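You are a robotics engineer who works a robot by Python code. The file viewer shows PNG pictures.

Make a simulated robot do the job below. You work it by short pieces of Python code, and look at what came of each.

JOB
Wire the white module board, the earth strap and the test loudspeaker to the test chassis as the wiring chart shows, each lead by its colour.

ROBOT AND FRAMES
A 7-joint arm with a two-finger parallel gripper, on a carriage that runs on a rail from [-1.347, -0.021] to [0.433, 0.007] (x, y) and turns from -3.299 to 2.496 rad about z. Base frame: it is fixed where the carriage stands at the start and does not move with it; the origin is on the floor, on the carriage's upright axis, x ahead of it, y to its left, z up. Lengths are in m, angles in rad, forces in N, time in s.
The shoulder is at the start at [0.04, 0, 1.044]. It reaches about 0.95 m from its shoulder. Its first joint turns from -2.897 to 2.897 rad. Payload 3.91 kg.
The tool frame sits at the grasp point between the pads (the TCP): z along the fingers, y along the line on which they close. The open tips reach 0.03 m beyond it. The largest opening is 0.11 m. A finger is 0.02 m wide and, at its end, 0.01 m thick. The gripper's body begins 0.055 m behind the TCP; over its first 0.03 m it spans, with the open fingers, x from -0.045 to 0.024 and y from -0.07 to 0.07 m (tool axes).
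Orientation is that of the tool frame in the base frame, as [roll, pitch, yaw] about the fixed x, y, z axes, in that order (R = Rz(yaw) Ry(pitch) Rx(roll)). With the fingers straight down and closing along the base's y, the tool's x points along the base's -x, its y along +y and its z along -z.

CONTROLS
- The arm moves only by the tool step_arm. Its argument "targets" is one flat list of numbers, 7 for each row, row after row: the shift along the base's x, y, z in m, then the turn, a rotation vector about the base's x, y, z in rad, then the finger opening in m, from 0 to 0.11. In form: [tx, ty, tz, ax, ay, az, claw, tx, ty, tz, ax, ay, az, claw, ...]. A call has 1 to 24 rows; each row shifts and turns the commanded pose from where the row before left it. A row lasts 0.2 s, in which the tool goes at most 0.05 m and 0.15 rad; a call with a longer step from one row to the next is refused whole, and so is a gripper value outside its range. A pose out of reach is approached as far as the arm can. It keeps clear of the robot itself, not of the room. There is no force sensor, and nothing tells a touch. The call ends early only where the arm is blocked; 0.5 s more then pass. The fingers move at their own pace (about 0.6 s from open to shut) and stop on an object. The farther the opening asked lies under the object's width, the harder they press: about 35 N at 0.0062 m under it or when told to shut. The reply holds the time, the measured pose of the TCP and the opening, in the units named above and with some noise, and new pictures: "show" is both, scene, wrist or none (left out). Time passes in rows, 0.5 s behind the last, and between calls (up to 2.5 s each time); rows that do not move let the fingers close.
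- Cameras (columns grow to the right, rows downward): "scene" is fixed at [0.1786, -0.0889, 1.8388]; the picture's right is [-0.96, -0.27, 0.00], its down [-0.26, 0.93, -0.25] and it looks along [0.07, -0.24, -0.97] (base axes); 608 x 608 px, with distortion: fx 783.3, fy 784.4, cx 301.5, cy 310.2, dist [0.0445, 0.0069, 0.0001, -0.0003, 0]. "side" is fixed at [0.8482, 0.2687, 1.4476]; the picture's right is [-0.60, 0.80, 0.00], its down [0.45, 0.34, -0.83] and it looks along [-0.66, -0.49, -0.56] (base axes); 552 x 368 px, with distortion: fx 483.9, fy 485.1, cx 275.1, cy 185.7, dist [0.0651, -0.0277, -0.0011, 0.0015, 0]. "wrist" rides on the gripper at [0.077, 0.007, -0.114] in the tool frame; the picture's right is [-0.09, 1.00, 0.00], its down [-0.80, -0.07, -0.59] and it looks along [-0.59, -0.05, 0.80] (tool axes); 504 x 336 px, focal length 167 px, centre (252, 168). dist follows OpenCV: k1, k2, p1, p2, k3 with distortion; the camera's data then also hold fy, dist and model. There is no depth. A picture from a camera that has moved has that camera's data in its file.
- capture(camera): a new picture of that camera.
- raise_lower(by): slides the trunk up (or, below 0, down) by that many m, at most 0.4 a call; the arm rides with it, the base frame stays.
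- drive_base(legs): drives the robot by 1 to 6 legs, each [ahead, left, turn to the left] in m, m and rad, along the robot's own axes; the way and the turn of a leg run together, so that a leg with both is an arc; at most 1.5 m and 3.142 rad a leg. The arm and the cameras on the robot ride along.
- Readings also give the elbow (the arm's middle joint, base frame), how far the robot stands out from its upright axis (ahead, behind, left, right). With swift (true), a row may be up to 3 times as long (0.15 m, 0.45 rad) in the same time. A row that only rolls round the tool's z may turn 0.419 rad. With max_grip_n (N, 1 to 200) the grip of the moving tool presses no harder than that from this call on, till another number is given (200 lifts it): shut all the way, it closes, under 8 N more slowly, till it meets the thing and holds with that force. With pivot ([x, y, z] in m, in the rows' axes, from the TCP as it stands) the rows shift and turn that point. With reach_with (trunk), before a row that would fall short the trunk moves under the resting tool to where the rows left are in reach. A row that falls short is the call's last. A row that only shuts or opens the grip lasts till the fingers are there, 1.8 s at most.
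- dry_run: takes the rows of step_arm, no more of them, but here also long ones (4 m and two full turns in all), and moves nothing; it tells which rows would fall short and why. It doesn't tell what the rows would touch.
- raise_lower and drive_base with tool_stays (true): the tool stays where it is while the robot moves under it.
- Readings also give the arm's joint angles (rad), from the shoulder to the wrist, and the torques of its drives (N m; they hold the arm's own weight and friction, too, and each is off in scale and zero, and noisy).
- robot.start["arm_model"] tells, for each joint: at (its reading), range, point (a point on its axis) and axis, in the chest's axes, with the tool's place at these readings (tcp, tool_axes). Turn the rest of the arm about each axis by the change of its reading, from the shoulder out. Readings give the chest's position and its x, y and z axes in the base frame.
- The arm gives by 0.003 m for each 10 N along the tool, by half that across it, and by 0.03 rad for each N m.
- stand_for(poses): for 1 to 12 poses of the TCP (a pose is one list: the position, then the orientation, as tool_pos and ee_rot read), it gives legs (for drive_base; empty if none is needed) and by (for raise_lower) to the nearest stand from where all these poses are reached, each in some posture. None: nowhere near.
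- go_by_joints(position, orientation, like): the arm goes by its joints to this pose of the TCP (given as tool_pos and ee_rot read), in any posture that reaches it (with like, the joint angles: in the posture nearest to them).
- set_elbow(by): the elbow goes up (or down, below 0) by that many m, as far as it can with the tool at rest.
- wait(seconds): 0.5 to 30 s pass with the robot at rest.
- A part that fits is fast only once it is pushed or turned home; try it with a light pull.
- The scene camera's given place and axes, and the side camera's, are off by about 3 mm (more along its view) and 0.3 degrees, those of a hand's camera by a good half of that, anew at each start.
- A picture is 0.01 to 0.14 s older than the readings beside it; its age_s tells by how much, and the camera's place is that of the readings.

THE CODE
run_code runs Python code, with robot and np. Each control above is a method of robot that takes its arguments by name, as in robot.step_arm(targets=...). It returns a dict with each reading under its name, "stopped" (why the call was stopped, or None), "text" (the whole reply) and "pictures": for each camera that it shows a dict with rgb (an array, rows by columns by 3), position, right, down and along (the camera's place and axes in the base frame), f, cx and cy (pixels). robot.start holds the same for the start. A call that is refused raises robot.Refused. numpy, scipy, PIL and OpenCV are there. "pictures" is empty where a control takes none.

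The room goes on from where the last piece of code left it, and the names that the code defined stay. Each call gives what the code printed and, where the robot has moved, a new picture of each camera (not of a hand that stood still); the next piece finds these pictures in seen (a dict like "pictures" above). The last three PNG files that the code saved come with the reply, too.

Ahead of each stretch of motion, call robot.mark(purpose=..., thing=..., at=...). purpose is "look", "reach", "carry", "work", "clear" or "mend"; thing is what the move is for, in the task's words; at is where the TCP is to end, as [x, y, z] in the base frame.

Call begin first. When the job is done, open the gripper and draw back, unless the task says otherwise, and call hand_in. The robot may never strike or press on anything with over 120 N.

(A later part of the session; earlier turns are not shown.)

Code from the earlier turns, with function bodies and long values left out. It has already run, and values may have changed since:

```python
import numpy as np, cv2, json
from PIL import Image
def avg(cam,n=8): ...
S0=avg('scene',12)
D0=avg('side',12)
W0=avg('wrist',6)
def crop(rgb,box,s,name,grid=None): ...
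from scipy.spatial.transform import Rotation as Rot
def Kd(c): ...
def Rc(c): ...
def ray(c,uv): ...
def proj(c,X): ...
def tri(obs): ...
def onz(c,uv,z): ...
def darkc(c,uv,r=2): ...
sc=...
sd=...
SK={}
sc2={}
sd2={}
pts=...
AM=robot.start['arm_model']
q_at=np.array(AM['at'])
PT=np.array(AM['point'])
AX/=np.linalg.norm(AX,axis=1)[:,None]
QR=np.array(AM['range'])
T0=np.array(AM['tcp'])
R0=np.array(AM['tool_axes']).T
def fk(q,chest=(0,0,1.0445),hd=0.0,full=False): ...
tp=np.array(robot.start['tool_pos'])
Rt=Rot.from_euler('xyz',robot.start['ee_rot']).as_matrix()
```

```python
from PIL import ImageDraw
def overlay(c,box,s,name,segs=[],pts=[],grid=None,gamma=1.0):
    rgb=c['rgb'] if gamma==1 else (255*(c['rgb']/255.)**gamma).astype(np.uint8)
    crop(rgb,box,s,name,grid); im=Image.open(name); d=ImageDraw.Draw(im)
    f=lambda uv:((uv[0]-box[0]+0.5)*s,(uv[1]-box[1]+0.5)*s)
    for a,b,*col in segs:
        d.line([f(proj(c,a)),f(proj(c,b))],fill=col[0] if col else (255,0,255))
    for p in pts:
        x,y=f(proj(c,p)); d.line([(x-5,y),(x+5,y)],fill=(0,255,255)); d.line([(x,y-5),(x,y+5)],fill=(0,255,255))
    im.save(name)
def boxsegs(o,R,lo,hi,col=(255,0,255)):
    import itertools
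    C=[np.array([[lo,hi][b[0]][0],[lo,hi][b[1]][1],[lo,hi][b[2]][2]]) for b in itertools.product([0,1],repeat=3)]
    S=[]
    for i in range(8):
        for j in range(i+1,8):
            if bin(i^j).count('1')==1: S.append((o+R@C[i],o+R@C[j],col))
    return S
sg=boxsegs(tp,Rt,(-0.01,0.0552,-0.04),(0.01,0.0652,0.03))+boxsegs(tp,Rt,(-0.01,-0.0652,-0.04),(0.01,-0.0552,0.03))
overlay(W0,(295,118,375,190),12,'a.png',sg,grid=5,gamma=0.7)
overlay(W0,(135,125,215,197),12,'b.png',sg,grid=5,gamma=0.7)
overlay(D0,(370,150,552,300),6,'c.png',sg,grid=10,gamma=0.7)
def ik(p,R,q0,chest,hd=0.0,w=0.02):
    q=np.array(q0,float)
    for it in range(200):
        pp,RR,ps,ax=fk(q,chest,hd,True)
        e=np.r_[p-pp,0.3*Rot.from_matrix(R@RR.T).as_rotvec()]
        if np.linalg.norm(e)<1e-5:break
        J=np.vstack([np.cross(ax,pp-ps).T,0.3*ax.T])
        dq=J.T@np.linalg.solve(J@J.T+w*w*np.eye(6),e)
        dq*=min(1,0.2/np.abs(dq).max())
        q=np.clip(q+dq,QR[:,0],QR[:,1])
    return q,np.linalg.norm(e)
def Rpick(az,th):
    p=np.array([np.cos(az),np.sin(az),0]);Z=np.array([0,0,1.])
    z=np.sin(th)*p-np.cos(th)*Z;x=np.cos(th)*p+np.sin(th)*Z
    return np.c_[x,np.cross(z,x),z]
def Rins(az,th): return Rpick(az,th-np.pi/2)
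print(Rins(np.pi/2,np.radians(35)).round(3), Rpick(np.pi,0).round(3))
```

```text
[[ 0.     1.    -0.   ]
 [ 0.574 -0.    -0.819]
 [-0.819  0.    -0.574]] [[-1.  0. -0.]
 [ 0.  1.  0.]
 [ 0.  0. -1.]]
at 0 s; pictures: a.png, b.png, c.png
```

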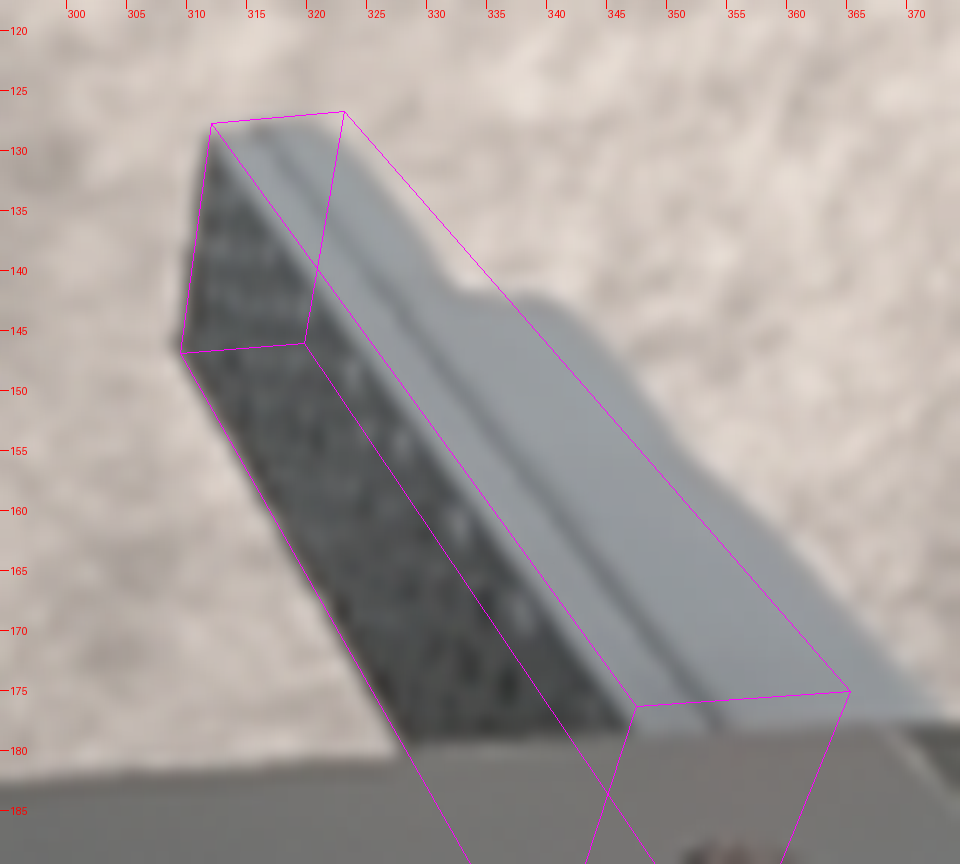

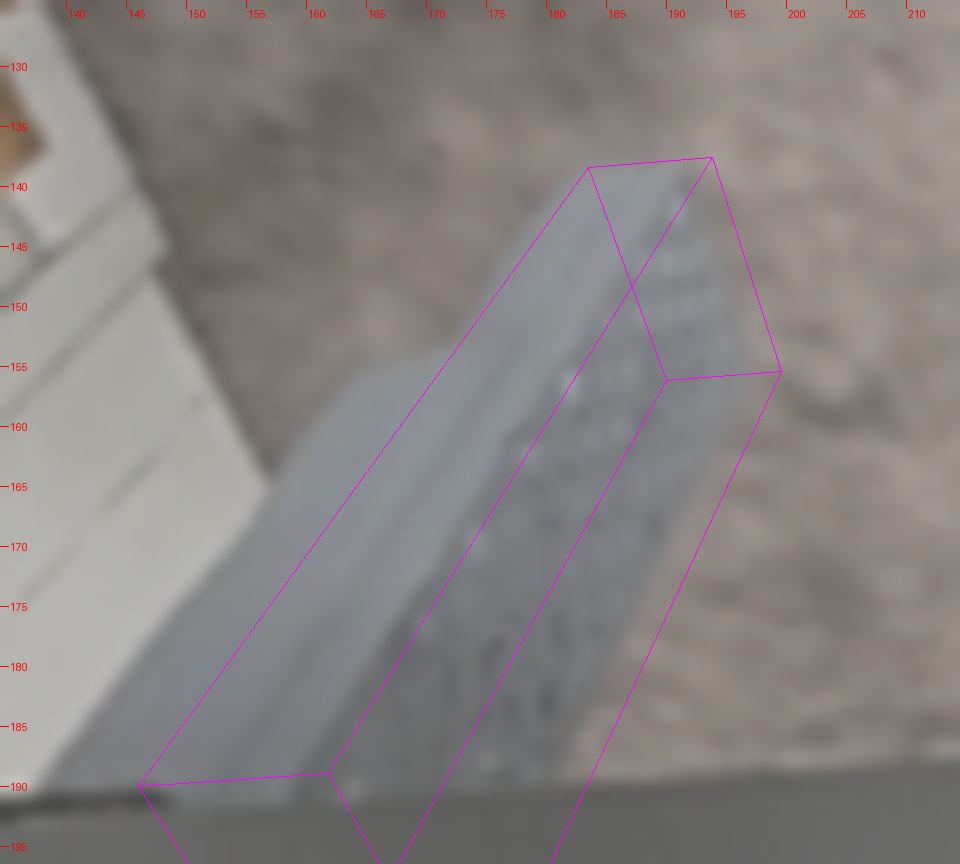

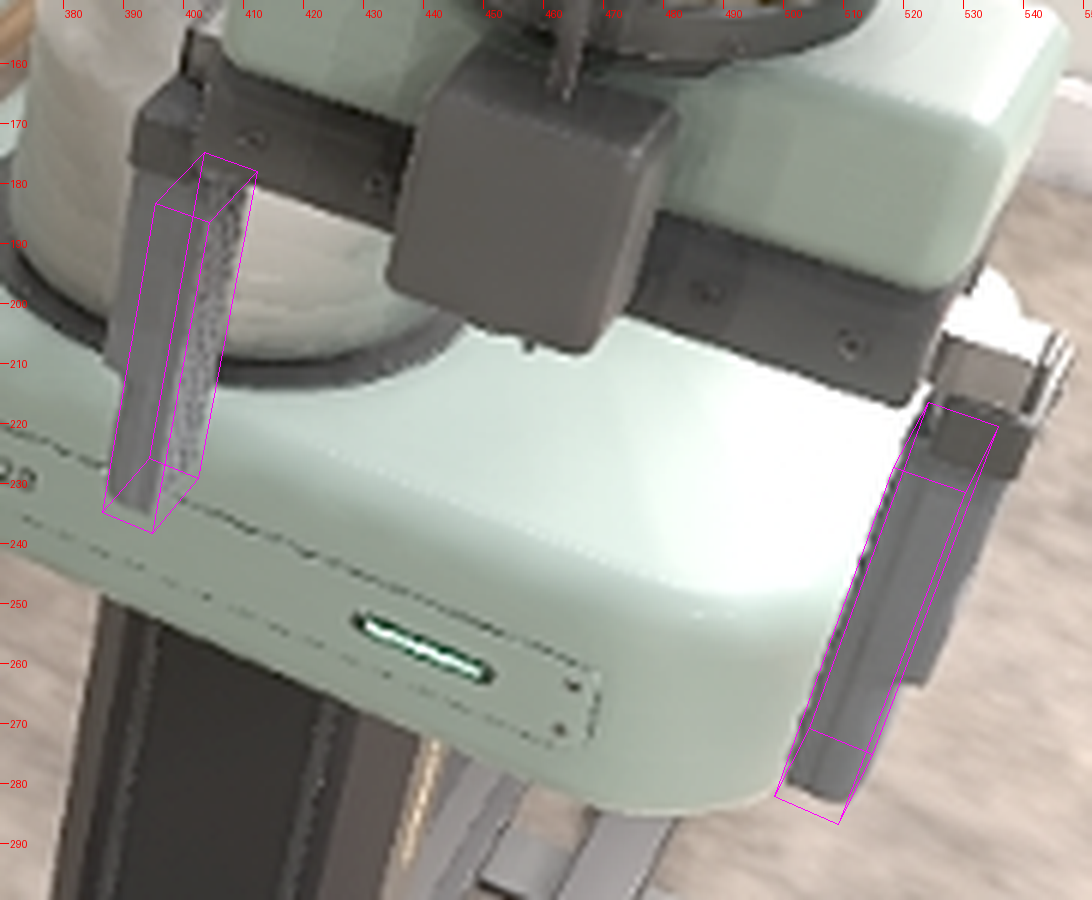

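```python
TH=np.radians(35);ZT=0.770
C1=np.array([-0.01,0,0.03])
def pickpose(c,az,th=TH,back=0.006,h=0.0015):
    R=Rpick(az,th);p=np.array([np.cos(az),np.sin(az),0]);c1=np.array([c[0],c[1],ZT+h])-back*p
    return c1-R@C1,R
p_,R_=pickpose((0,0),0);TIPn=R_.T@(np.array([0.023,0,ZT+0.006])-p_);print('tip in tool',TIPn)
def inspose(s,az,th=TH,tip=None,dz=0):
    R=Rins(az,th);return np.array([s[0],s[1],0.808+dz])-R@(TIPn if tip is None else tip),R
d=np.radians
seq=[('Y2',pickpose((0.284,-0.303),d(180))),('C_DRV',inspose(SK['C_DRV'],d(90))),('Y1',pickpose((0.43,-0.29),d(20))),('M_DRV',inspose(SK['M_DRV'],d(70))),
('R1',pickpose((0.19,-0.277),d(9))),('C_B+',inspose(SK['C_B+'],d(90))),('R2',pickpose((0.08,-0.26),d(160))),('M_B+',inspose(SK['M_B+'],d(80))),
('K1',pickpose((0.509,-0.24),d(0))),('E_GND',inspose(SK['E_GND'],d(100))),('K2',pickpose((0.36,-0.27),d(160))),('M_GND',inspose(SK['M_GND'],d(90))),
('O1',pickpose((0.385,-0.25),d(0))),('M_FB',inspose(SK['M_FB'],d(90))),('O2',pickpose((0.1,-0.25),d(170))),('C_FB',inspose(SK['C_FB'],d(90))),
('W1',pickpose((0.175,-0.308),d(-28))),('C_SPK',inspose(SK['C_SPK'],d(90))),('W2',pickpose((-0.02,-0.29),d(160))),('S_SPK',inspose(SK['S_SPK'],d(90)))]
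from scipy.spatial.transform import Slerp
def simseq(seq,chest,q0,hd=0,verbose=True):
    q=q0.copy();out=[]
    for nm,(p,R) in seq:
        p0,Ra=fk(q,chest,hd);sl=Slerp([0,1],Rot.from_matrix([Ra,R]));worst=0;tot=0
        for t in np.linspace(0,1,21)[1:]:
            qn,e=ik(p0+(p-p0)*t+np.array([0,0,0.06*np.sin(np.pi*t)]),sl(t).as_matrix(),q,chest,hd);worst=max(worst,e);tot=max(tot,np.abs(qn-q).max());q=qn
        ps=fk(q,chest,hd,True)[2]
        if verbose:print('%6s'%nm,q.round(2),'err %.4f maxstep %.2f'%(worst,tot),'elbow',ps[3].round(2),'wrist',ps[5].round(2))
    return q
np.set_printoptions(suppress=True,linewidth=170)
for ch in [(0,0,1.0445),(-0.2,0,1.0445),(-0.2,0,1.14)]:
    print(ch);simseq(seq,ch,q_at)
```

```text
tip in tool [0.0163365  0.         0.04294753]
(0, 0, 1.0445)
    Y2 [ 0.39  0.84 -0.36  1.91 -0.14  0.91 -0.59] err 0.0000 maxstep 0.09 elbow [ 0.32 -0.13  1.27] wrist [ 0.42 -0.3   0.97]
 C_DRV [-0.2   0.94 -0.86  2.47  0.58 -0.46  0.71] err 0.0000 maxstep 0.09 elbow [0.36 0.04 1.25] wrist [ 0.29 -0.18  0.96]
    Y1 [ 0.69  0.75 -0.24  2.1   1.53  0.73  0.53] err 0.0000 maxstep 0.09 elbow [ 0.25 -0.19  1.3 ] wrist [ 0.31 -0.34  0.97]
 M_DRV [-0.25  1.28 -1.12  1.95  0.31  0.29  1.31] err 0.0000 maxstep 0.11 elbow [0.41 0.06 1.14] wrist [ 0.43 -0.26  0.96]
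    R1 [ 1.42  0.63 -0.09  2.49  1.48  0.66  0.02] err 0.0000 maxstep 0.17 elbow [ 0.07 -0.25  1.33] wrist [ 0.06 -0.3   0.97]
  C_B+ [ 0.35  0.68 -0.34  2.54  0.81 -0.83  0.22] err 0.0000 maxstep 0.14 elbow [ 0.29 -0.1   1.32] wrist [ 0.26 -0.18  0.96]
    R2 [ 0.37  0.87 -0.78  2.35  0.3   0.62 -1.03] err 0.0219 maxstep 0.13 elbow [ 0.32 -0.14  1.27] wrist [ 0.2  -0.31  0.97]
  M_B+ [-0.33  1.44 -1.25  1.95  1.13  0.3   0.5 ] err 0.0000 maxstep 0.17 elbow [0.41 0.09 1.08] wrist [ 0.44 -0.25  0.96]
    K1 [-0.14  1.02 -0.91  2.15  2.08  1.    0.94] err 0.0000 maxstep 0.11 elbow [0.38 0.02 1.22] wrist [ 0.38 -0.24  0.97]
 E_GND [-0.25  1.05 -0.86  1.98  1.28 -0.19 -0.04] err 0.0000 maxstep 0.29 elbow [0.38 0.06 1.21] wrist [ 0.46 -0.19  0.96]
    K2 [ 0.05  1.11 -0.82  1.68  0.51  1.26 -0.73] err 0.0000 maxstep 0.11 elbow [ 0.39 -0.05  1.19] wrist [ 0.48 -0.32  0.97]
 M_GND [-0.25  1.   -0.87  2.15  1.3  -0.24  0.03] err 0.0000 maxstep 0.11 elbow [0.37 0.06 1.23] wrist [ 0.4  -0.19  0.96]
    O1 [ 1.46  0.78  0.65  2.41  2.84  0.28 -0.74] err 0.0000 maxstep 0.26 elbow [ 0.09 -0.29  1.29] wrist [ 0.25 -0.25  0.97]
  M_FB [-0.49  1.39 -1.23  2.25  2.2   0.28 -0.64] err 0.0000 maxstep 0.16 elbow [0.39 0.15 1.1 ] wrist [ 0.37 -0.19  0.96]
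    O2 [-0.06  1.26 -1.16  2.39  0.94  0.86 -1.69] err 0.0000 maxstep 0.10 elbow [ 0.41 -0.01  1.15] wrist [ 0.23 -0.27  0.97]
  C_FB [-0.35  1.43 -1.17  2.57  2.86  0.75 -1.35] err 0.0881 maxstep 0.19 elbow [0.41 0.1  1.08] wrist [ 0.23 -0.19  0.96]
    W1 [ 1.03  0.68 -0.47  2.57  2.14  0.92  0.09] err 0.0484 maxstep 0.12 elbow [ 0.16 -0.24  1.32] wrist [ 0.06 -0.27  0.97]
 C_SPK [-0.23  1.61 -1.19  2.57  2.86  1.05 -1.31] err 0.1225 maxstep 0.28 elbow [0.42 0.05 1.02] wrist [ 0.19 -0.22  0.94]
    W2 [ 0.21  1.83 -1.45  2.37  1.35  1.3  -2.19] err 0.0274 maxstep 0.14 elbow [ 0.39 -0.11  0.94] wrist [ 0.1  -0.34  0.97]
 S_SPK [ 0.25  1.4  -1.11  2.57  2.86  1.35 -1.81] err 0.1379 maxstep 0.16 elbow [ 0.4  -0.13  1.09] wrist [ 0.09 -0.26  0.94]
(-0.2, 0, 1.0445)
    Y2 [ 0.35  1.12 -0.24  1.19 -0.07  1.39 -0.49] err 0.0000 maxstep 0.12 elbow [ 0.17 -0.13  1.18] wrist [ 0.42 -0.3   0.97]
 C_DRV [-0.43  1.27 -1.1   1.91  0.31  0.19  1.21] err 0.0000 maxstep 0.10 elbow [0.19 0.12 1.14] wrist [ 0.29 -0.18  0.96]
    Y1 [ 0.44  0.96 -0.26  1.56  1.35  0.7   1.12] err 0.0000 maxstep 0.09 elbow [ 0.14 -0.15  1.23] wrist [ 0.31 -0.34  0.97]
 M_DRV [-0.1   1.42 -1.09  1.2   0.15  0.83  1.55] err 0.0000 maxstep 0.11 elbow [0.22 0.01 1.09] wrist [ 0.43 -0.26  0.96]
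    R1 [ 0.83  0.68 -0.12  2.28  1.79  0.62  0.34] err 0.0000 maxstep 0.18 elbow [ 0.02 -0.2   1.32] wrist [ 0.06 -0.3   0.97]
  C_B+ [-0.43  1.24 -1.09  2.01  0.31  0.11  1.19] err 0.0000 maxstep 0.16 elbow [0.19 0.12 1.15] wrist [ 0.26 -0.18  0.96]
    R2 [ 0.52  0.81 -0.22  1.94 -0.06  0.99 -0.32] err 0.0000 maxstep 0.11 elbow [ 0.1  -0.16  1.28] wrist [ 0.2  -0.31  0.97]
  M_B+ [-0.1   1.39 -1.04  1.2   0.08  0.71  1.5 ] err 0.0000 maxstep 0.11 elbow [0.22 0.01 1.09] wrist [ 0.44 -0.25  0.96]
    K1 [ 0.31  0.98 -0.17  1.5   1.37  0.35  1.53] err 0.0000 maxstep 0.15 elbow [ 0.16 -0.11  1.23] wrist [ 0.38 -0.24  0.97]
 E_GND [-0.18  1.37 -1.    1.19  0.07  0.5   1.35] err 0.0000 maxstep 0.16 elbow [0.22 0.04 1.1 ] wrist [ 0.46 -0.19  0.96]
    K2 [ 0.4   1.34 -0.16  0.7   0.07  1.72 -0.15] err 0.0000 maxstep 0.11 elbow [ 0.19 -0.15  1.09] wrist [ 0.48 -0.32  0.97]
 M_GND [-0.28  1.32 -1.04  1.47  0.06  0.47  1.45] err 0.0000 maxstep 0.10 elbow [0.21 0.07 1.12] wrist [ 0.4  -0.19  0.96]
    O1 [0.62 0.8  0.1  1.91 1.95 0.27 0.67] err 0.0000 maxstep 0.37 elbow [ 0.09 -0.17  1.28] wrist [ 0.25 -0.25  0.97]
  M_FB [-0.31  1.27 -1.02  1.62  0.    0.37  1.49] err 0.0000 maxstep 0.39 elbow [0.2  0.08 1.14] wrist [ 0.37 -0.19  0.96]
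    O2 [ 0.52  0.8  -0.11  1.93 -0.21  0.98 -0.28] err 0.0000 maxstep 0.10 elbow [ 0.1  -0.15  1.28] wrist [ 0.23 -0.27  0.97]
  C_FB [-0.43  1.18 -1.07  2.2   0.1  -0.06  1.37] err 0.0000 maxstep 0.11 elbow [0.18 0.12 1.17] wrist [ 0.19 -0.18  0.96]
    W1 [ 1.5   0.82  0.71  2.41  0.33 -0.51  2.19] err 0.0000 maxstep 0.25 elbow [-0.12 -0.29  1.28] wrist [ 0.06 -0.25  0.97]
 C_SPK [-0.36  1.11 -1.02  2.36  0.27 -0.26  1.13] err 0.0000 maxstep 0.23 elbow [0.18 0.09 1.2 ] wrist [ 0.13 -0.18  0.96]
    W2 [ 0.79  0.74 -0.13  2.1  -0.29  0.86 -0.31] err 0.0000 maxstep 0.13 elbow [ 0.04 -0.2   1.3 ] wrist [ 0.1  -0.34  0.97]
 S_SPK [-0.19  1.04 -0.96  2.53  0.24 -0.53  1.06] err 0.0000 maxstep 0.13 elbow [0.18 0.03 1.22] wrist [ 0.05 -0.19  0.96]
(-0.2, 0, 1.14)
    Y2 [ 0.37  1.31 -0.22  1.08 -0.06  1.3  -0.46] err 0.0000 maxstep 0.15 elbow [ 0.19 -0.14  1.2 ] wrist [ 0.42 -0.3   0.97]
 C_DRV [-0.41  1.49 -1.03  1.82  0.57  0.16  1.15] err 0.0000 maxstep 0.10 elbow [0.2  0.12 1.15] wrist [ 0.29 -0.18  0.96]
    Y1 [ 0.52  1.15 -0.16  1.48  1.45  0.61  0.96] err 0.0000 maxstep 0.07 elbow [ 0.15 -0.18  1.26] wrist [ 0.31 -0.34  0.97]
 M_DRV [-0.08  1.62 -1.12  1.09  0.29  0.82  1.6 ] err 0.0000 maxstep 0.10 elbow [ 0.22 -0.    1.1 ] wrist [ 0.43 -0.26  0.96]
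    R1 [ 1.76  1.33  0.88  2.19  0.85 -0.31  0.7 ] err 0.0000 maxstep 0.42 elbow [-0.2  -0.37  1.21] wrist [ 0.06 -0.3   0.97]
  C_B+ [ 0.58  1.03  0.21  1.92  1.25 -1.05 -0.3 ] err 0.0000 maxstep 0.13 elbow [ 0.13 -0.18  1.3 ] wrist [ 0.26 -0.18  0.96]
    R2 [ 1.18  1.15  0.59  1.85  2.28 -1.12 -2.79] err 0.0000 maxstep 0.19 elbow [-0.   -0.32  1.27] wrist [ 0.2  -0.31  0.97]
  M_B+ [ 0.42  1.31  0.05  1.08  1.83 -1.02 -0.9 ] err 0.0000 maxstep 0.13 elbow [ 0.18 -0.15  1.2 ] wrist [ 0.44 -0.25  0.96]
    K1 [ 0.67  1.21  0.39  1.41  2.5  -0.03  0.01] err 0.0000 maxstep 0.11 elbow [ 0.14 -0.22  1.24] wrist [ 0.38 -0.24  0.97]
 E_GND [ 0.32  1.31  0.05  1.08  1.69 -0.85 -0.96] err 0.0000 maxstep 0.10 elbow [ 0.2  -0.12  1.2 ] wrist [ 0.46 -0.19  0.96]
    K2 [ 0.67  1.71  1.14  0.47  1.98 -1.86 -3.  ] err 0.0045 maxstep 0.44 elbow [ 0.16 -0.2   1.07] wrist [ 0.48 -0.32  0.97]
 M_GND [ 0.78  1.37  0.75  1.37  1.13 -1.38 -0.81] err 0.0000 maxstep 0.19 elbow [ 0.13 -0.25  1.19] wrist [ 0.4  -0.19  0.96]
    O1 [ 1.42  1.68  1.22  1.83  0.98 -0.74  0.68] err 0.0000 maxstep 0.10 elbow [-0.07 -0.37  1.09] wrist [ 0.25 -0.25  0.97]
  M_FB [ 0.83  1.31  0.71  1.53  1.12 -1.37 -0.71] err 0.0000 maxstep 0.10 elbow [ 0.11 -0.26  1.21] wrist [ 0.37 -0.19  0.96]
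    O2 [ 1.31  1.34  0.89  1.85  1.98 -1.39 -2.68] err 0.0000 maxstep 0.12 elbow [-0.03 -0.36  1.2 ] wrist [ 0.23 -0.27  0.97]
  C_FB [ 1.12  1.21  0.72  2.1   0.92 -1.51 -0.42] err 0.0000 maxstep 0.14 elbow [ 0.02 -0.32  1.25] wrist [ 0.19 -0.18  0.96]
    W1 [ 1.99  1.77  1.13  2.31  0.58 -1.05  1.08] err 0.0000 maxstep 0.09 elbow [-0.28 -0.35  1.05] wrist [ 0.06 -0.25  0.97]
 C_SPK [ 1.2   1.16  0.65  2.26  0.83 -1.5  -0.32] err 0.0000 maxstep 0.08 elbow [-0.01 -0.33  1.26] wrist [ 0.13 -0.18  0.96]
    W2 [ 1.49  1.17  0.67  2.01  2.03 -1.16 -2.76] err 0.0000 maxstep 0.17 elbow [-0.11 -0.36  1.26] wrist [ 0.1  -0.34  0.97]
 S_SPK [ 1.4   1.17  0.62  2.41  0.65 -1.55 -0.31] err 0.0000 maxstep 0.19 elbow [-0.08 -0.35  1.26] wrist [ 0.05 -0.19  0.96]
at 0 s; pictures: none, as the robot has not moved
```

```python
L=[robot.capture(camera='wrist') for i in range(10)]
print(L[0].keys())
A=np.array([np.r_[l['pictures']['wrist']['position'],l['pictures']['wrist']['along'],l['pictures']['wrist']['right']] for l in L]);print(A.mean(0).round(5),A.std(0).round(5))
print(Rt.T@(A.mean(0)[:3]-tp), (Rc(W0)@Rt).round(4))
from scipy.interpolate import CubicSpline, PchipInterpolator
from scipy.spatial.transform import RotationSpline
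def rv(R): return Rot.from_matrix(R).as_rotvec()
def rm(v): return Rot.from_rotvec(v).as_matrix()
def plan(p0,Ra,g0,wps,vmax=0.04,wmax=0.13,ease=True,ref=np.zeros(3)):
    """smooth path of a tool point ref through waypoints (p_tcp,R,g); returns list of (p,R,g) per row"""
    Ps=[p0+Ra@ref]+[w[0]+w[1]@ref for w in wps];Rs=[Ra]+[w[1] for w in wps];G=[g0]+[w[2] for w in wps]
    t=[0]
    for i in range(1,len(Ps)):
        t.append(t[-1]+max(np.linalg.norm(Ps[i]-Ps[i-1])/vmax,np.linalg.norm(rv(Rs[i]@Rs[i-1].T))/wmax,0.5))
    t=np.array(t);fp=PchipInterpolator(t,np.array(Ps));sl=Slerp(t,Rot.from_matrix(Rs))
    N=max(1,int(np.ceil(t[-1]+(1 if ease and t[-1]>1.5 else 0))))
    while True:
        w=np.ones(N)
        if ease and N>=4: w[0]=0.5;w[-1]=0.4
        if ease and N>=8: w[1]=0.85;w[-2]=0.8
        s=np.minimum(np.cumsum(w)/w.sum()*t[-1],t[-1]);out=[]
        for u in s:
            R=sl(u).as_matrix();out.append((fp(u)-R@ref,R,float(np.interp(u,t,G))))
        pp=[p0]+[o[0] for o in out];RR=[Ra]+[o[1] for o in out]
        if all(np.linalg.norm(pp[i+1]-pp[i])<0.049 and np.linalg.norm(rv(RR[i+1]@RR[i].T))<0.148 for i in range(N)): return out
        N+=1
def rows(p0,Ra,path):
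    T=[]
    for p,R,g in path:
        T+=list(p-p0)+list(rv(R@Ra.T))+[min(0.11,max(0,g))];p0,Ra=p,R
    return [float(x) for x in T]
def pose(r): return np.array(r['tool_pos']),Rot.from_euler('xyz',r['ee_rot']).as_matrix()
print(robot.stand_for(poses=[list(map(float,np.r_[p,Rot.from_matrix(R).as_euler('xyz')])) for nm,(p,R) in seq[8:20]])['text'])
```

```text
dict_keys(['stopped', 'text', 'taken', 'pictures'])
[ 0.3485  0.1883  1.2376  0.5925 -0.0528 -0.8039  0.089   0.996   0.0002] [0. 0. 0. 0. 0. 0. 0. 0. 0.]
[ 0.07558915  0.00567297 -0.11438483] [[-0.0884  0.9961 -0.0017]
 [-0.8013 -0.0721 -0.5939]
 [-0.5917 -0.0512  0.8045]]
legs: [[-0.0154, -0.0002, 0.0]]
by: -0.3
at 0 s; pictures: scene, wrist, side
```

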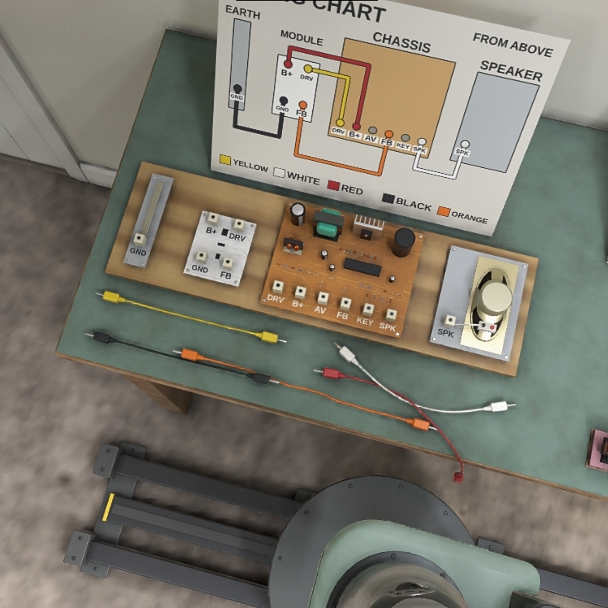

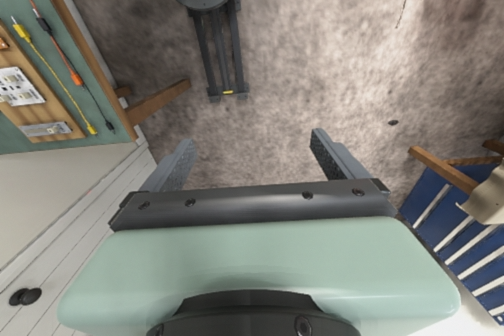

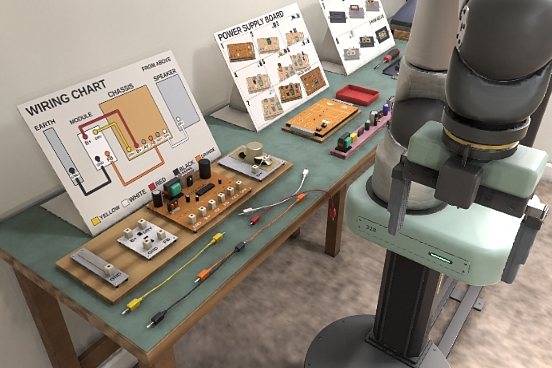

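```python
pg,Rg=pickpose((0.2835,-0.3025),d(180))
robot.mark(purpose='reach',thing='yellow lead, plug for chassis DRV',at=[float(x) for x in pg])
r=robot.drive_base(legs=[[-0.2,0,0]]);print(r['text'])
CMD={'p':pose(r)[0],'R':pose(r)[1],'g':0.11}
wps=[(pg+np.array([0.01,0.10,0.19]),Rpick(d(180),d(24)),0.05),(pg+np.array([0.02,0.0,0.085]),Rg,0.032)]
path=plan(CMD['p'],CMD['R'],CMD['g'],wps);print(len(path))
x=robot.dry_run(targets=rows(CMD['p'],CMD['R'],path));print(x)
```

```text
time: 1.9
tool_pos: [0.2234, 0.1787, 1.1233]
ee_rot: [-3.14, 0.001, 3.141]
gripper_width: 0.1104
joint angles: [-0.372, 0.099, 0.077, 1.829, -0.009, 1.213, 0.45]
joint torques: [1.06, -12.42, 0.66, -9.07, 0.01, 0.22, 0.0]
elbow: [-0.0916, 0.0247, 1.4158]
trunk travel left (down, up): [-0.489, 0.101]
robot x, y, heading: [-0.2029, -0.0012, -0.003]
stands out: [0.846, 1.357, 0.253, 0.209]
chest position: [-0.2016, -0.0032, 1.0441]
chest axes: [[1.0, 0.0, -0.0001], [0.0, 1.0, -0.0001], [0.0001, 0.0001, 1.0]]
15
{'stopped': None, 'text': 'every row is in reach', 'every row is in reach': '', 'pictures': {}}
at 2 s; pictures: scene, wrist, side
```

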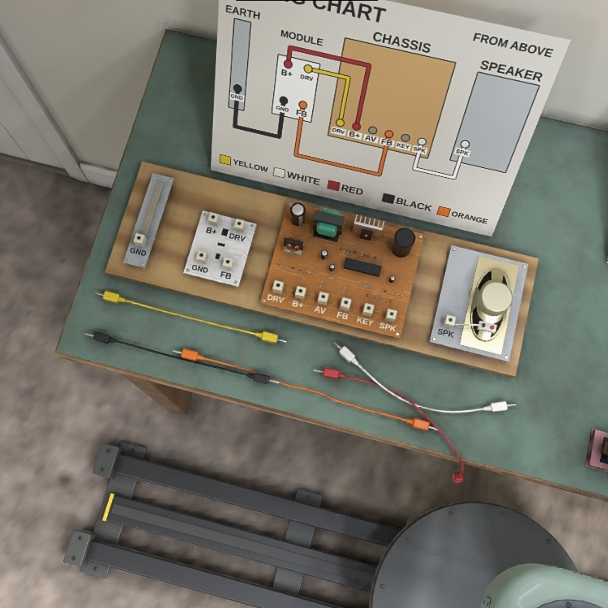

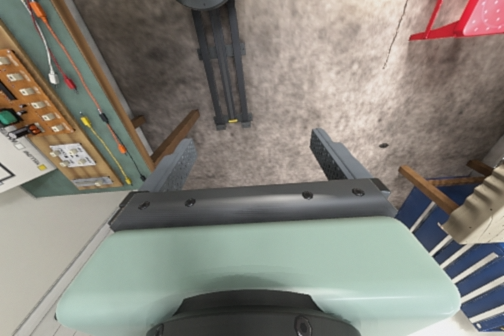

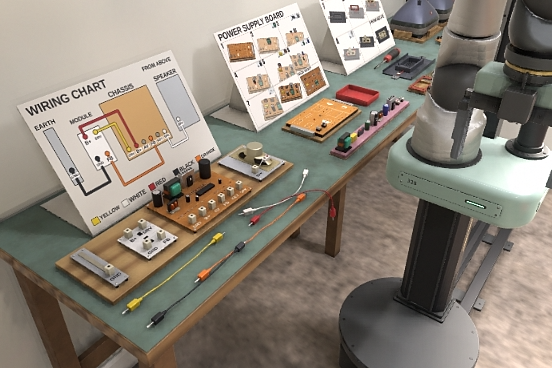

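```python
LOG=[]
def go(wps,vmax=0.04,wmax=0.13,ease=True,ref=np.zeros(3),check=True,hold=0,**kw):
    path=plan(CMD['p'],CMD['R'],CMD['g'],wps,vmax,wmax,ease,ref)
    path+= [path[-1]]*hold
    return run(path,check,**kw)
def run(path,check=True,**kw):
    global LAST
    for i in range(0,len(path),24):
        part=path[i:i+24];T=rows(CMD['p'],CMD['R'],part)
        if check:
            x=robot.dry_run(targets=T)
            if 'every row is in reach' not in x['text']:
                print('DRY:',x['text']);return None
        r=robot.step_arm(targets=T,**kw);LAST=r
        CMD.update(p=part[-1][0].copy(),R=part[-1][1].copy(),g=part[-1][2])
        p,R=pose(r)
        print('t',r['time'],'rows',len(part),'tcp',p,'err mm',((p-CMD['p'])*1e3).round(1),'rot err',rv(R@CMD['R'].T).round(4),'g',r['gripper_width'],'stopped',r['stopped'])
        print('  q',r['joint angles'],'tau',r['joint torques'],'elbow',r['elbow'],'chest',r['chest position'])
        LOG.append((dict(CMD),{k:v for k,v in r.items() if k!='pictures'}))
        if r['stopped']: print(r['text']);return r
    return r
V={}
def snap(name,n=5,fixed=False):
    c=avg('wrist',n);c['tool']=pose(LAST);c['cmd']=(CMD['p'].copy(),CMD['R'].copy());c['g']=LAST['gripper_width'];V[name]=c
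    if fixed: c['scene']=avg('scene',n);c['side']=avg('side',n)
    p,R=c['tool'];print(name,'cam in tool',(R.T@(c['position']-p)).round(4),rv((Rc(c)@R).T@(Rc(W0)@Rt)).round(4))
    return c
LAST=r;snap('drive')
r=run(path);c=snap('Y2pre',fixed=True)
overlay(c,(0,0,504,200),3,'a.png',pts=list(SK.values()),grid=20)
```

```text
drive cam in tool [ 0.0778  0.0069 -0.1128] [-0.0004 -0.0007  0.0001]
t 5.5 rows 15 tcp [ 0.3175 -0.301   0.8848] err mm [-1.   1.5 -2. ] rot err [0.0054 0.0011 0.0018] g 0.0322 stopped None
  q [0.346, 1.028, -0.23, 1.115, -0.089, 1.555, -0.496] tau [0.84, -27.05, -1.39, -7.82, -0.27, 0.81, -0.01] elbow [0.1599, -0.1269, 1.2068] chest [-0.2013, -0.0042, 1.0439]
Y2pre cam in tool [ 0.0769  0.0059 -0.1146] [-0.0008  0.0011  0.0011]
at 6 s; pictures: scene, wrist, side, a.png
```

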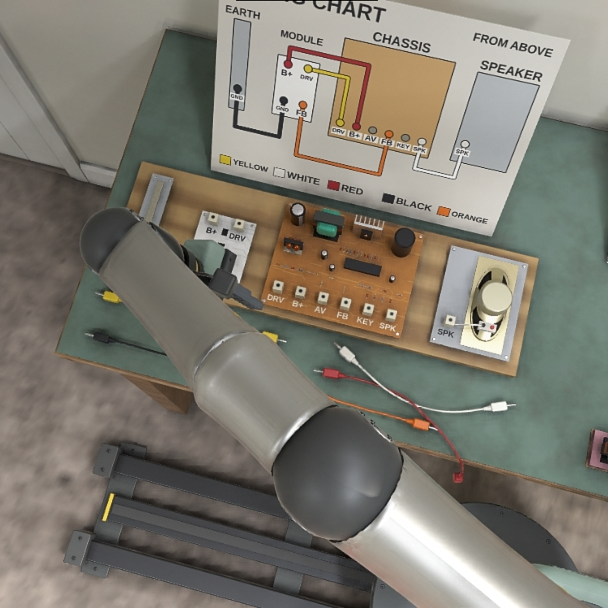

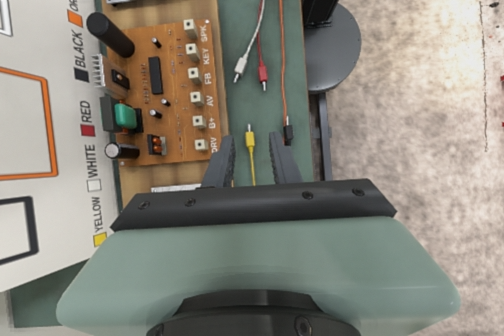

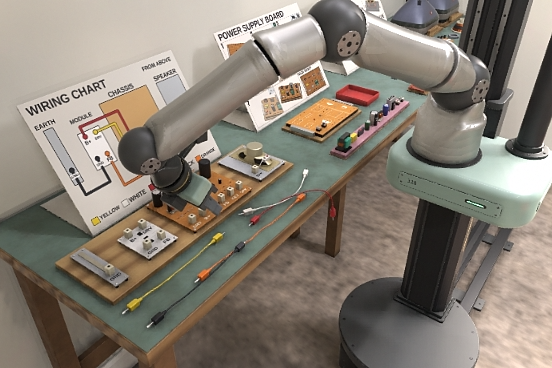

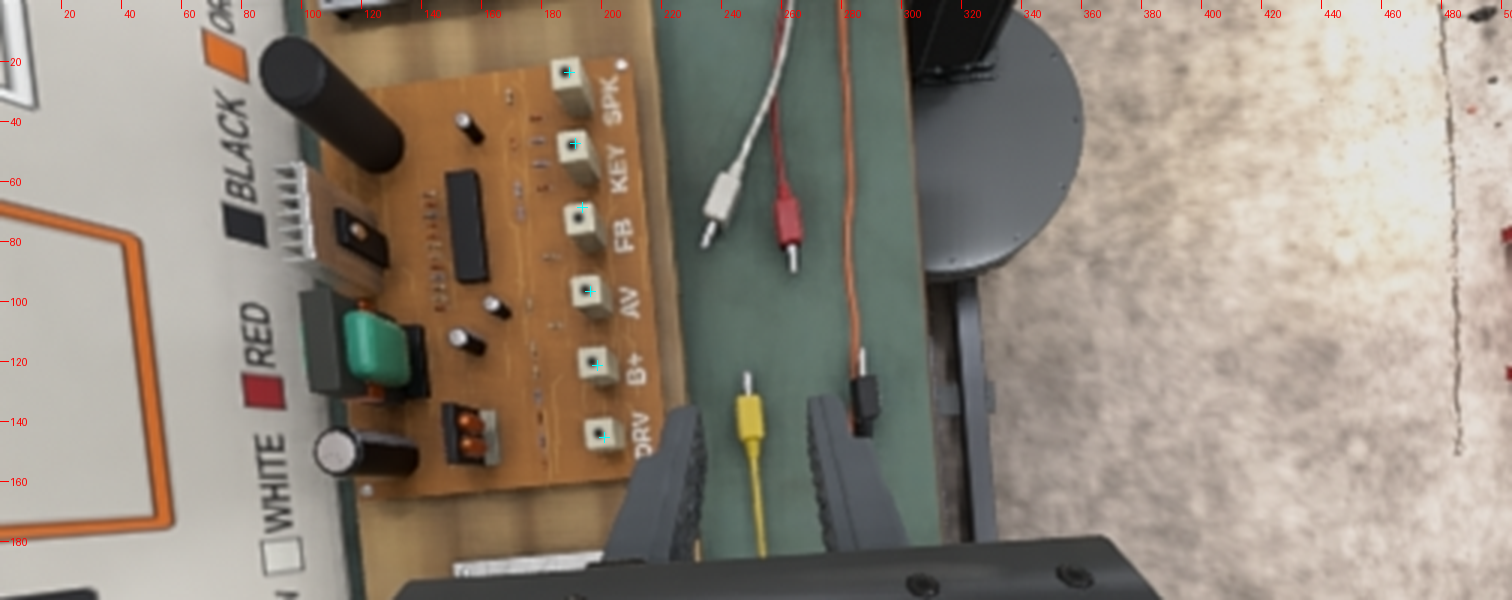

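```python
c=V['Y2pre']
overlay(c,(185,105,305,185),11,'a.png',grid=5)
overlay(V['drive'],(0,40,150,200),7,'b.png',pts=list(SK.values()),grid=10)
for k in ['C_DRV','C_B+','C_AV','C_FB','C_KEY','C_SPK']:
    u0=proj(c,np.r_[SK[k][:2],0.8075]);u=darkc(c,u0+np.array([-0.7,0]),2);X,e=tri([(c,u),(S0,sc2[k])]);print(k,u0.round(1),u.round(2),X.round(4),np.round(e,4),onz(c,u,0.808).round(4),onz(S0,sc2[k],0.808).round(4))
```

```text
C_DRV [201.1 145.4] [199.06 143.94] [ 0.2893 -0.3679  0.8151] [0.0017 0.0017] [ 0.2887 -0.3722  0.808 ] [ 0.2895 -0.3682  0.808 ]
C_B+ [198.5 121.2] [196.81 120.13] [ 0.2581 -0.37    0.8101] [0.0018 0.0018] [ 0.2578 -0.3727  0.808 ] [ 0.2578 -0.3687  0.808 ]
C_AV [196.1  96.4] [194.63  96.16] [ 0.2261 -0.3714  0.8067] [0.002 0.002] [ 0.2268 -0.373   0.808 ] [ 0.2257 -0.3691  0.808 ]
C_FB [195.5  71.1] [192.47  72.09] [ 0.1941 -0.3723  0.805 ] [0.002 0.002] [ 0.1959 -0.3733  0.808 ] [ 0.1938 -0.3694  0.808 ]
C_KEY [191.1  47. ] [190.09  47.9 ] [ 0.1623 -0.3731  0.8041] [0.0021 0.0021] [ 0.165  -0.3739  0.808 ] [ 0.1621 -0.3699  0.808 ]
C_SPK [188.4  21.7] [187.84  23.55] [ 0.1301 -0.3739  0.8031] [0.0021 0.0021] [ 0.134  -0.3743  0.808 ] [ 0.1301 -0.3704  0.808 ]
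at 6 s; pictures: a.png, b.png
```

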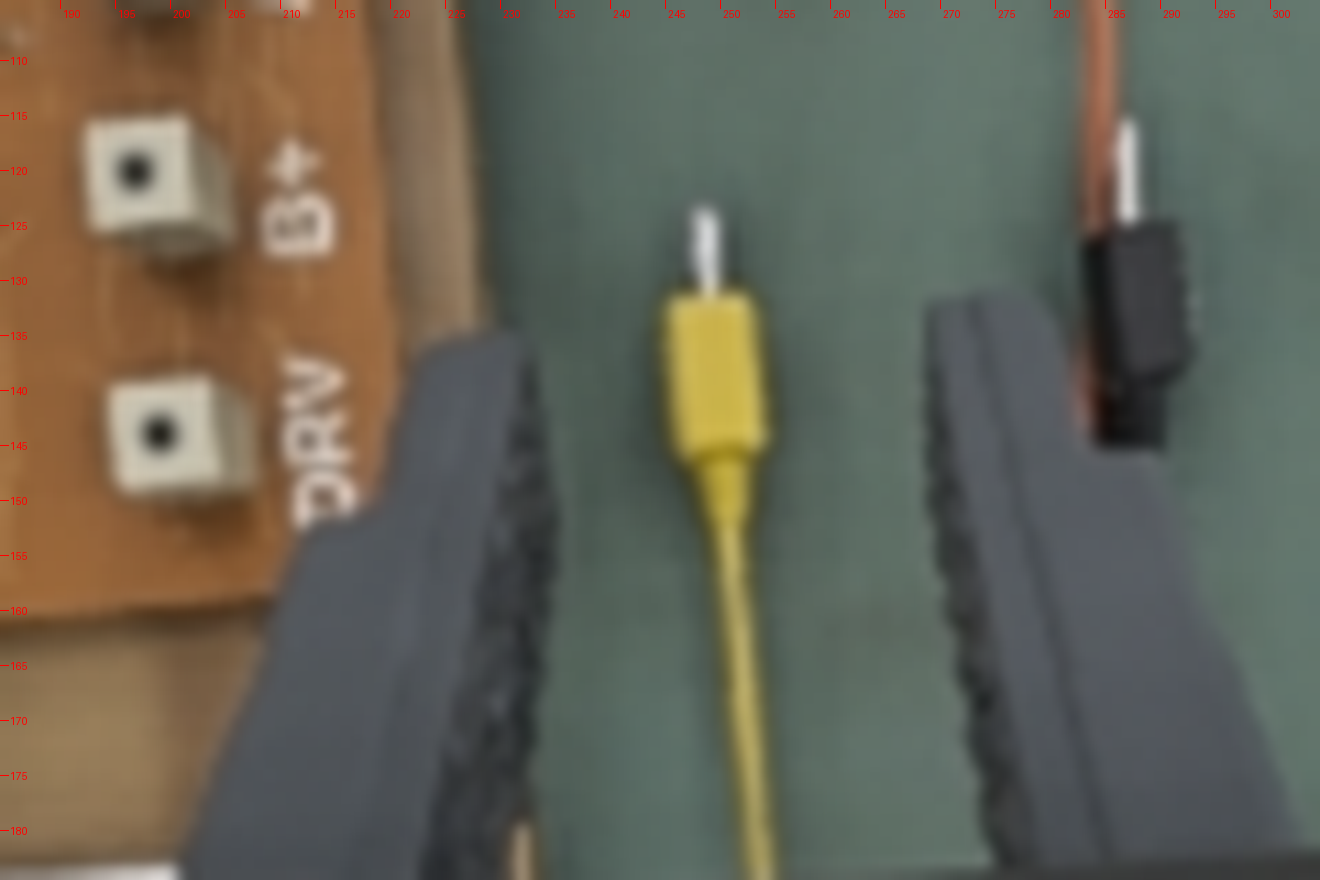

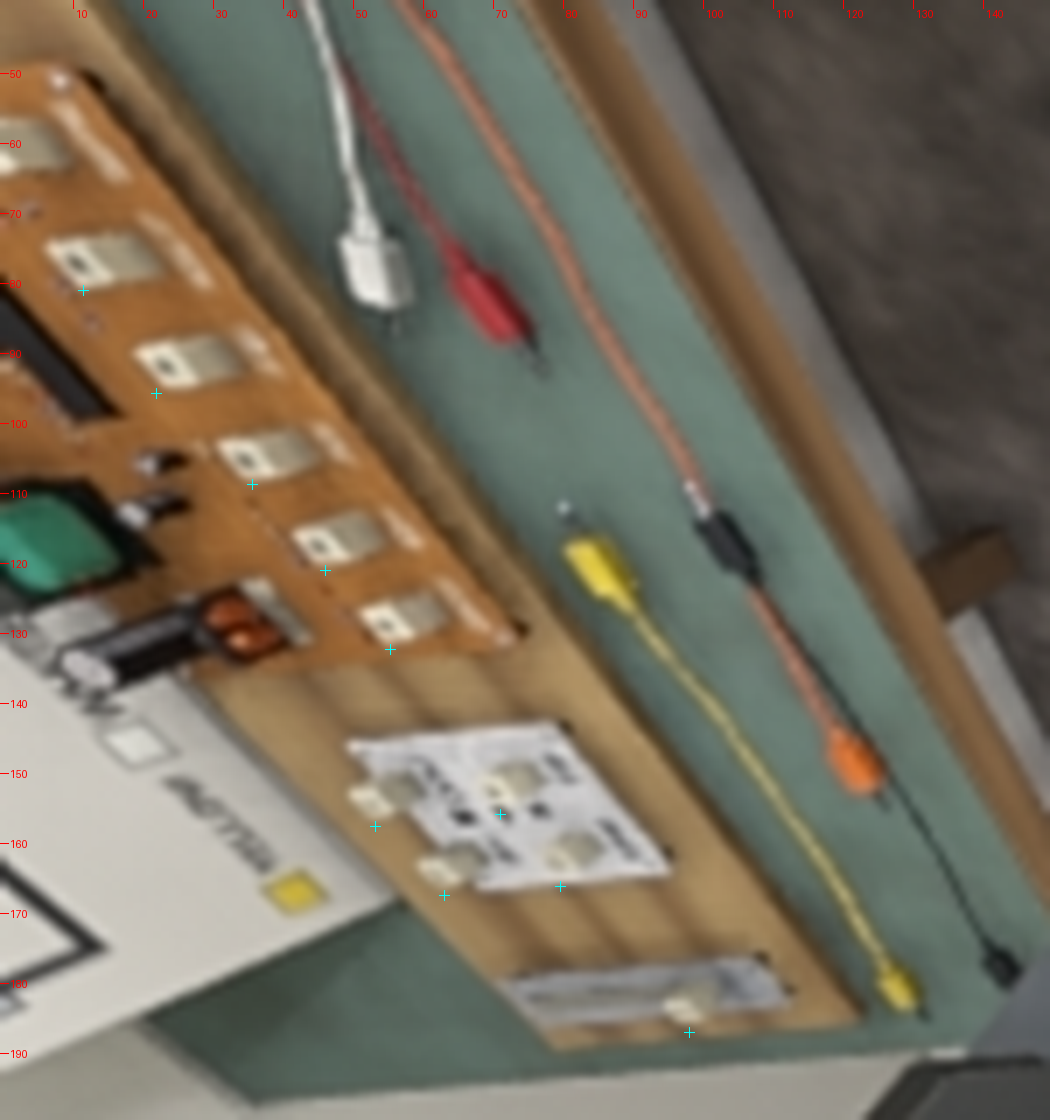

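```python
V['start']=W0;W0['tool']=(tp,Rt)
sg=lambda c,o,R,g:boxsegs(o,R,(-0.01,g/2,-0.04),(0.01,g/2+0.01,0.03))+boxsegs(o,R,(-0.01,-g/2-0.01,-0.04),(0.01,-g/2,0.03))
crop(V['drive']['rgb'],(0,65,100,190),9,'a.png',5)
crop(W0['rgb'],(0,60,100,145),11,'b.png',5)
crop(D0['rgb'],(180,155,270,228),13,'c.png',5)
```

```text
at 6 s; pictures: a.png, b.png, c.png
```

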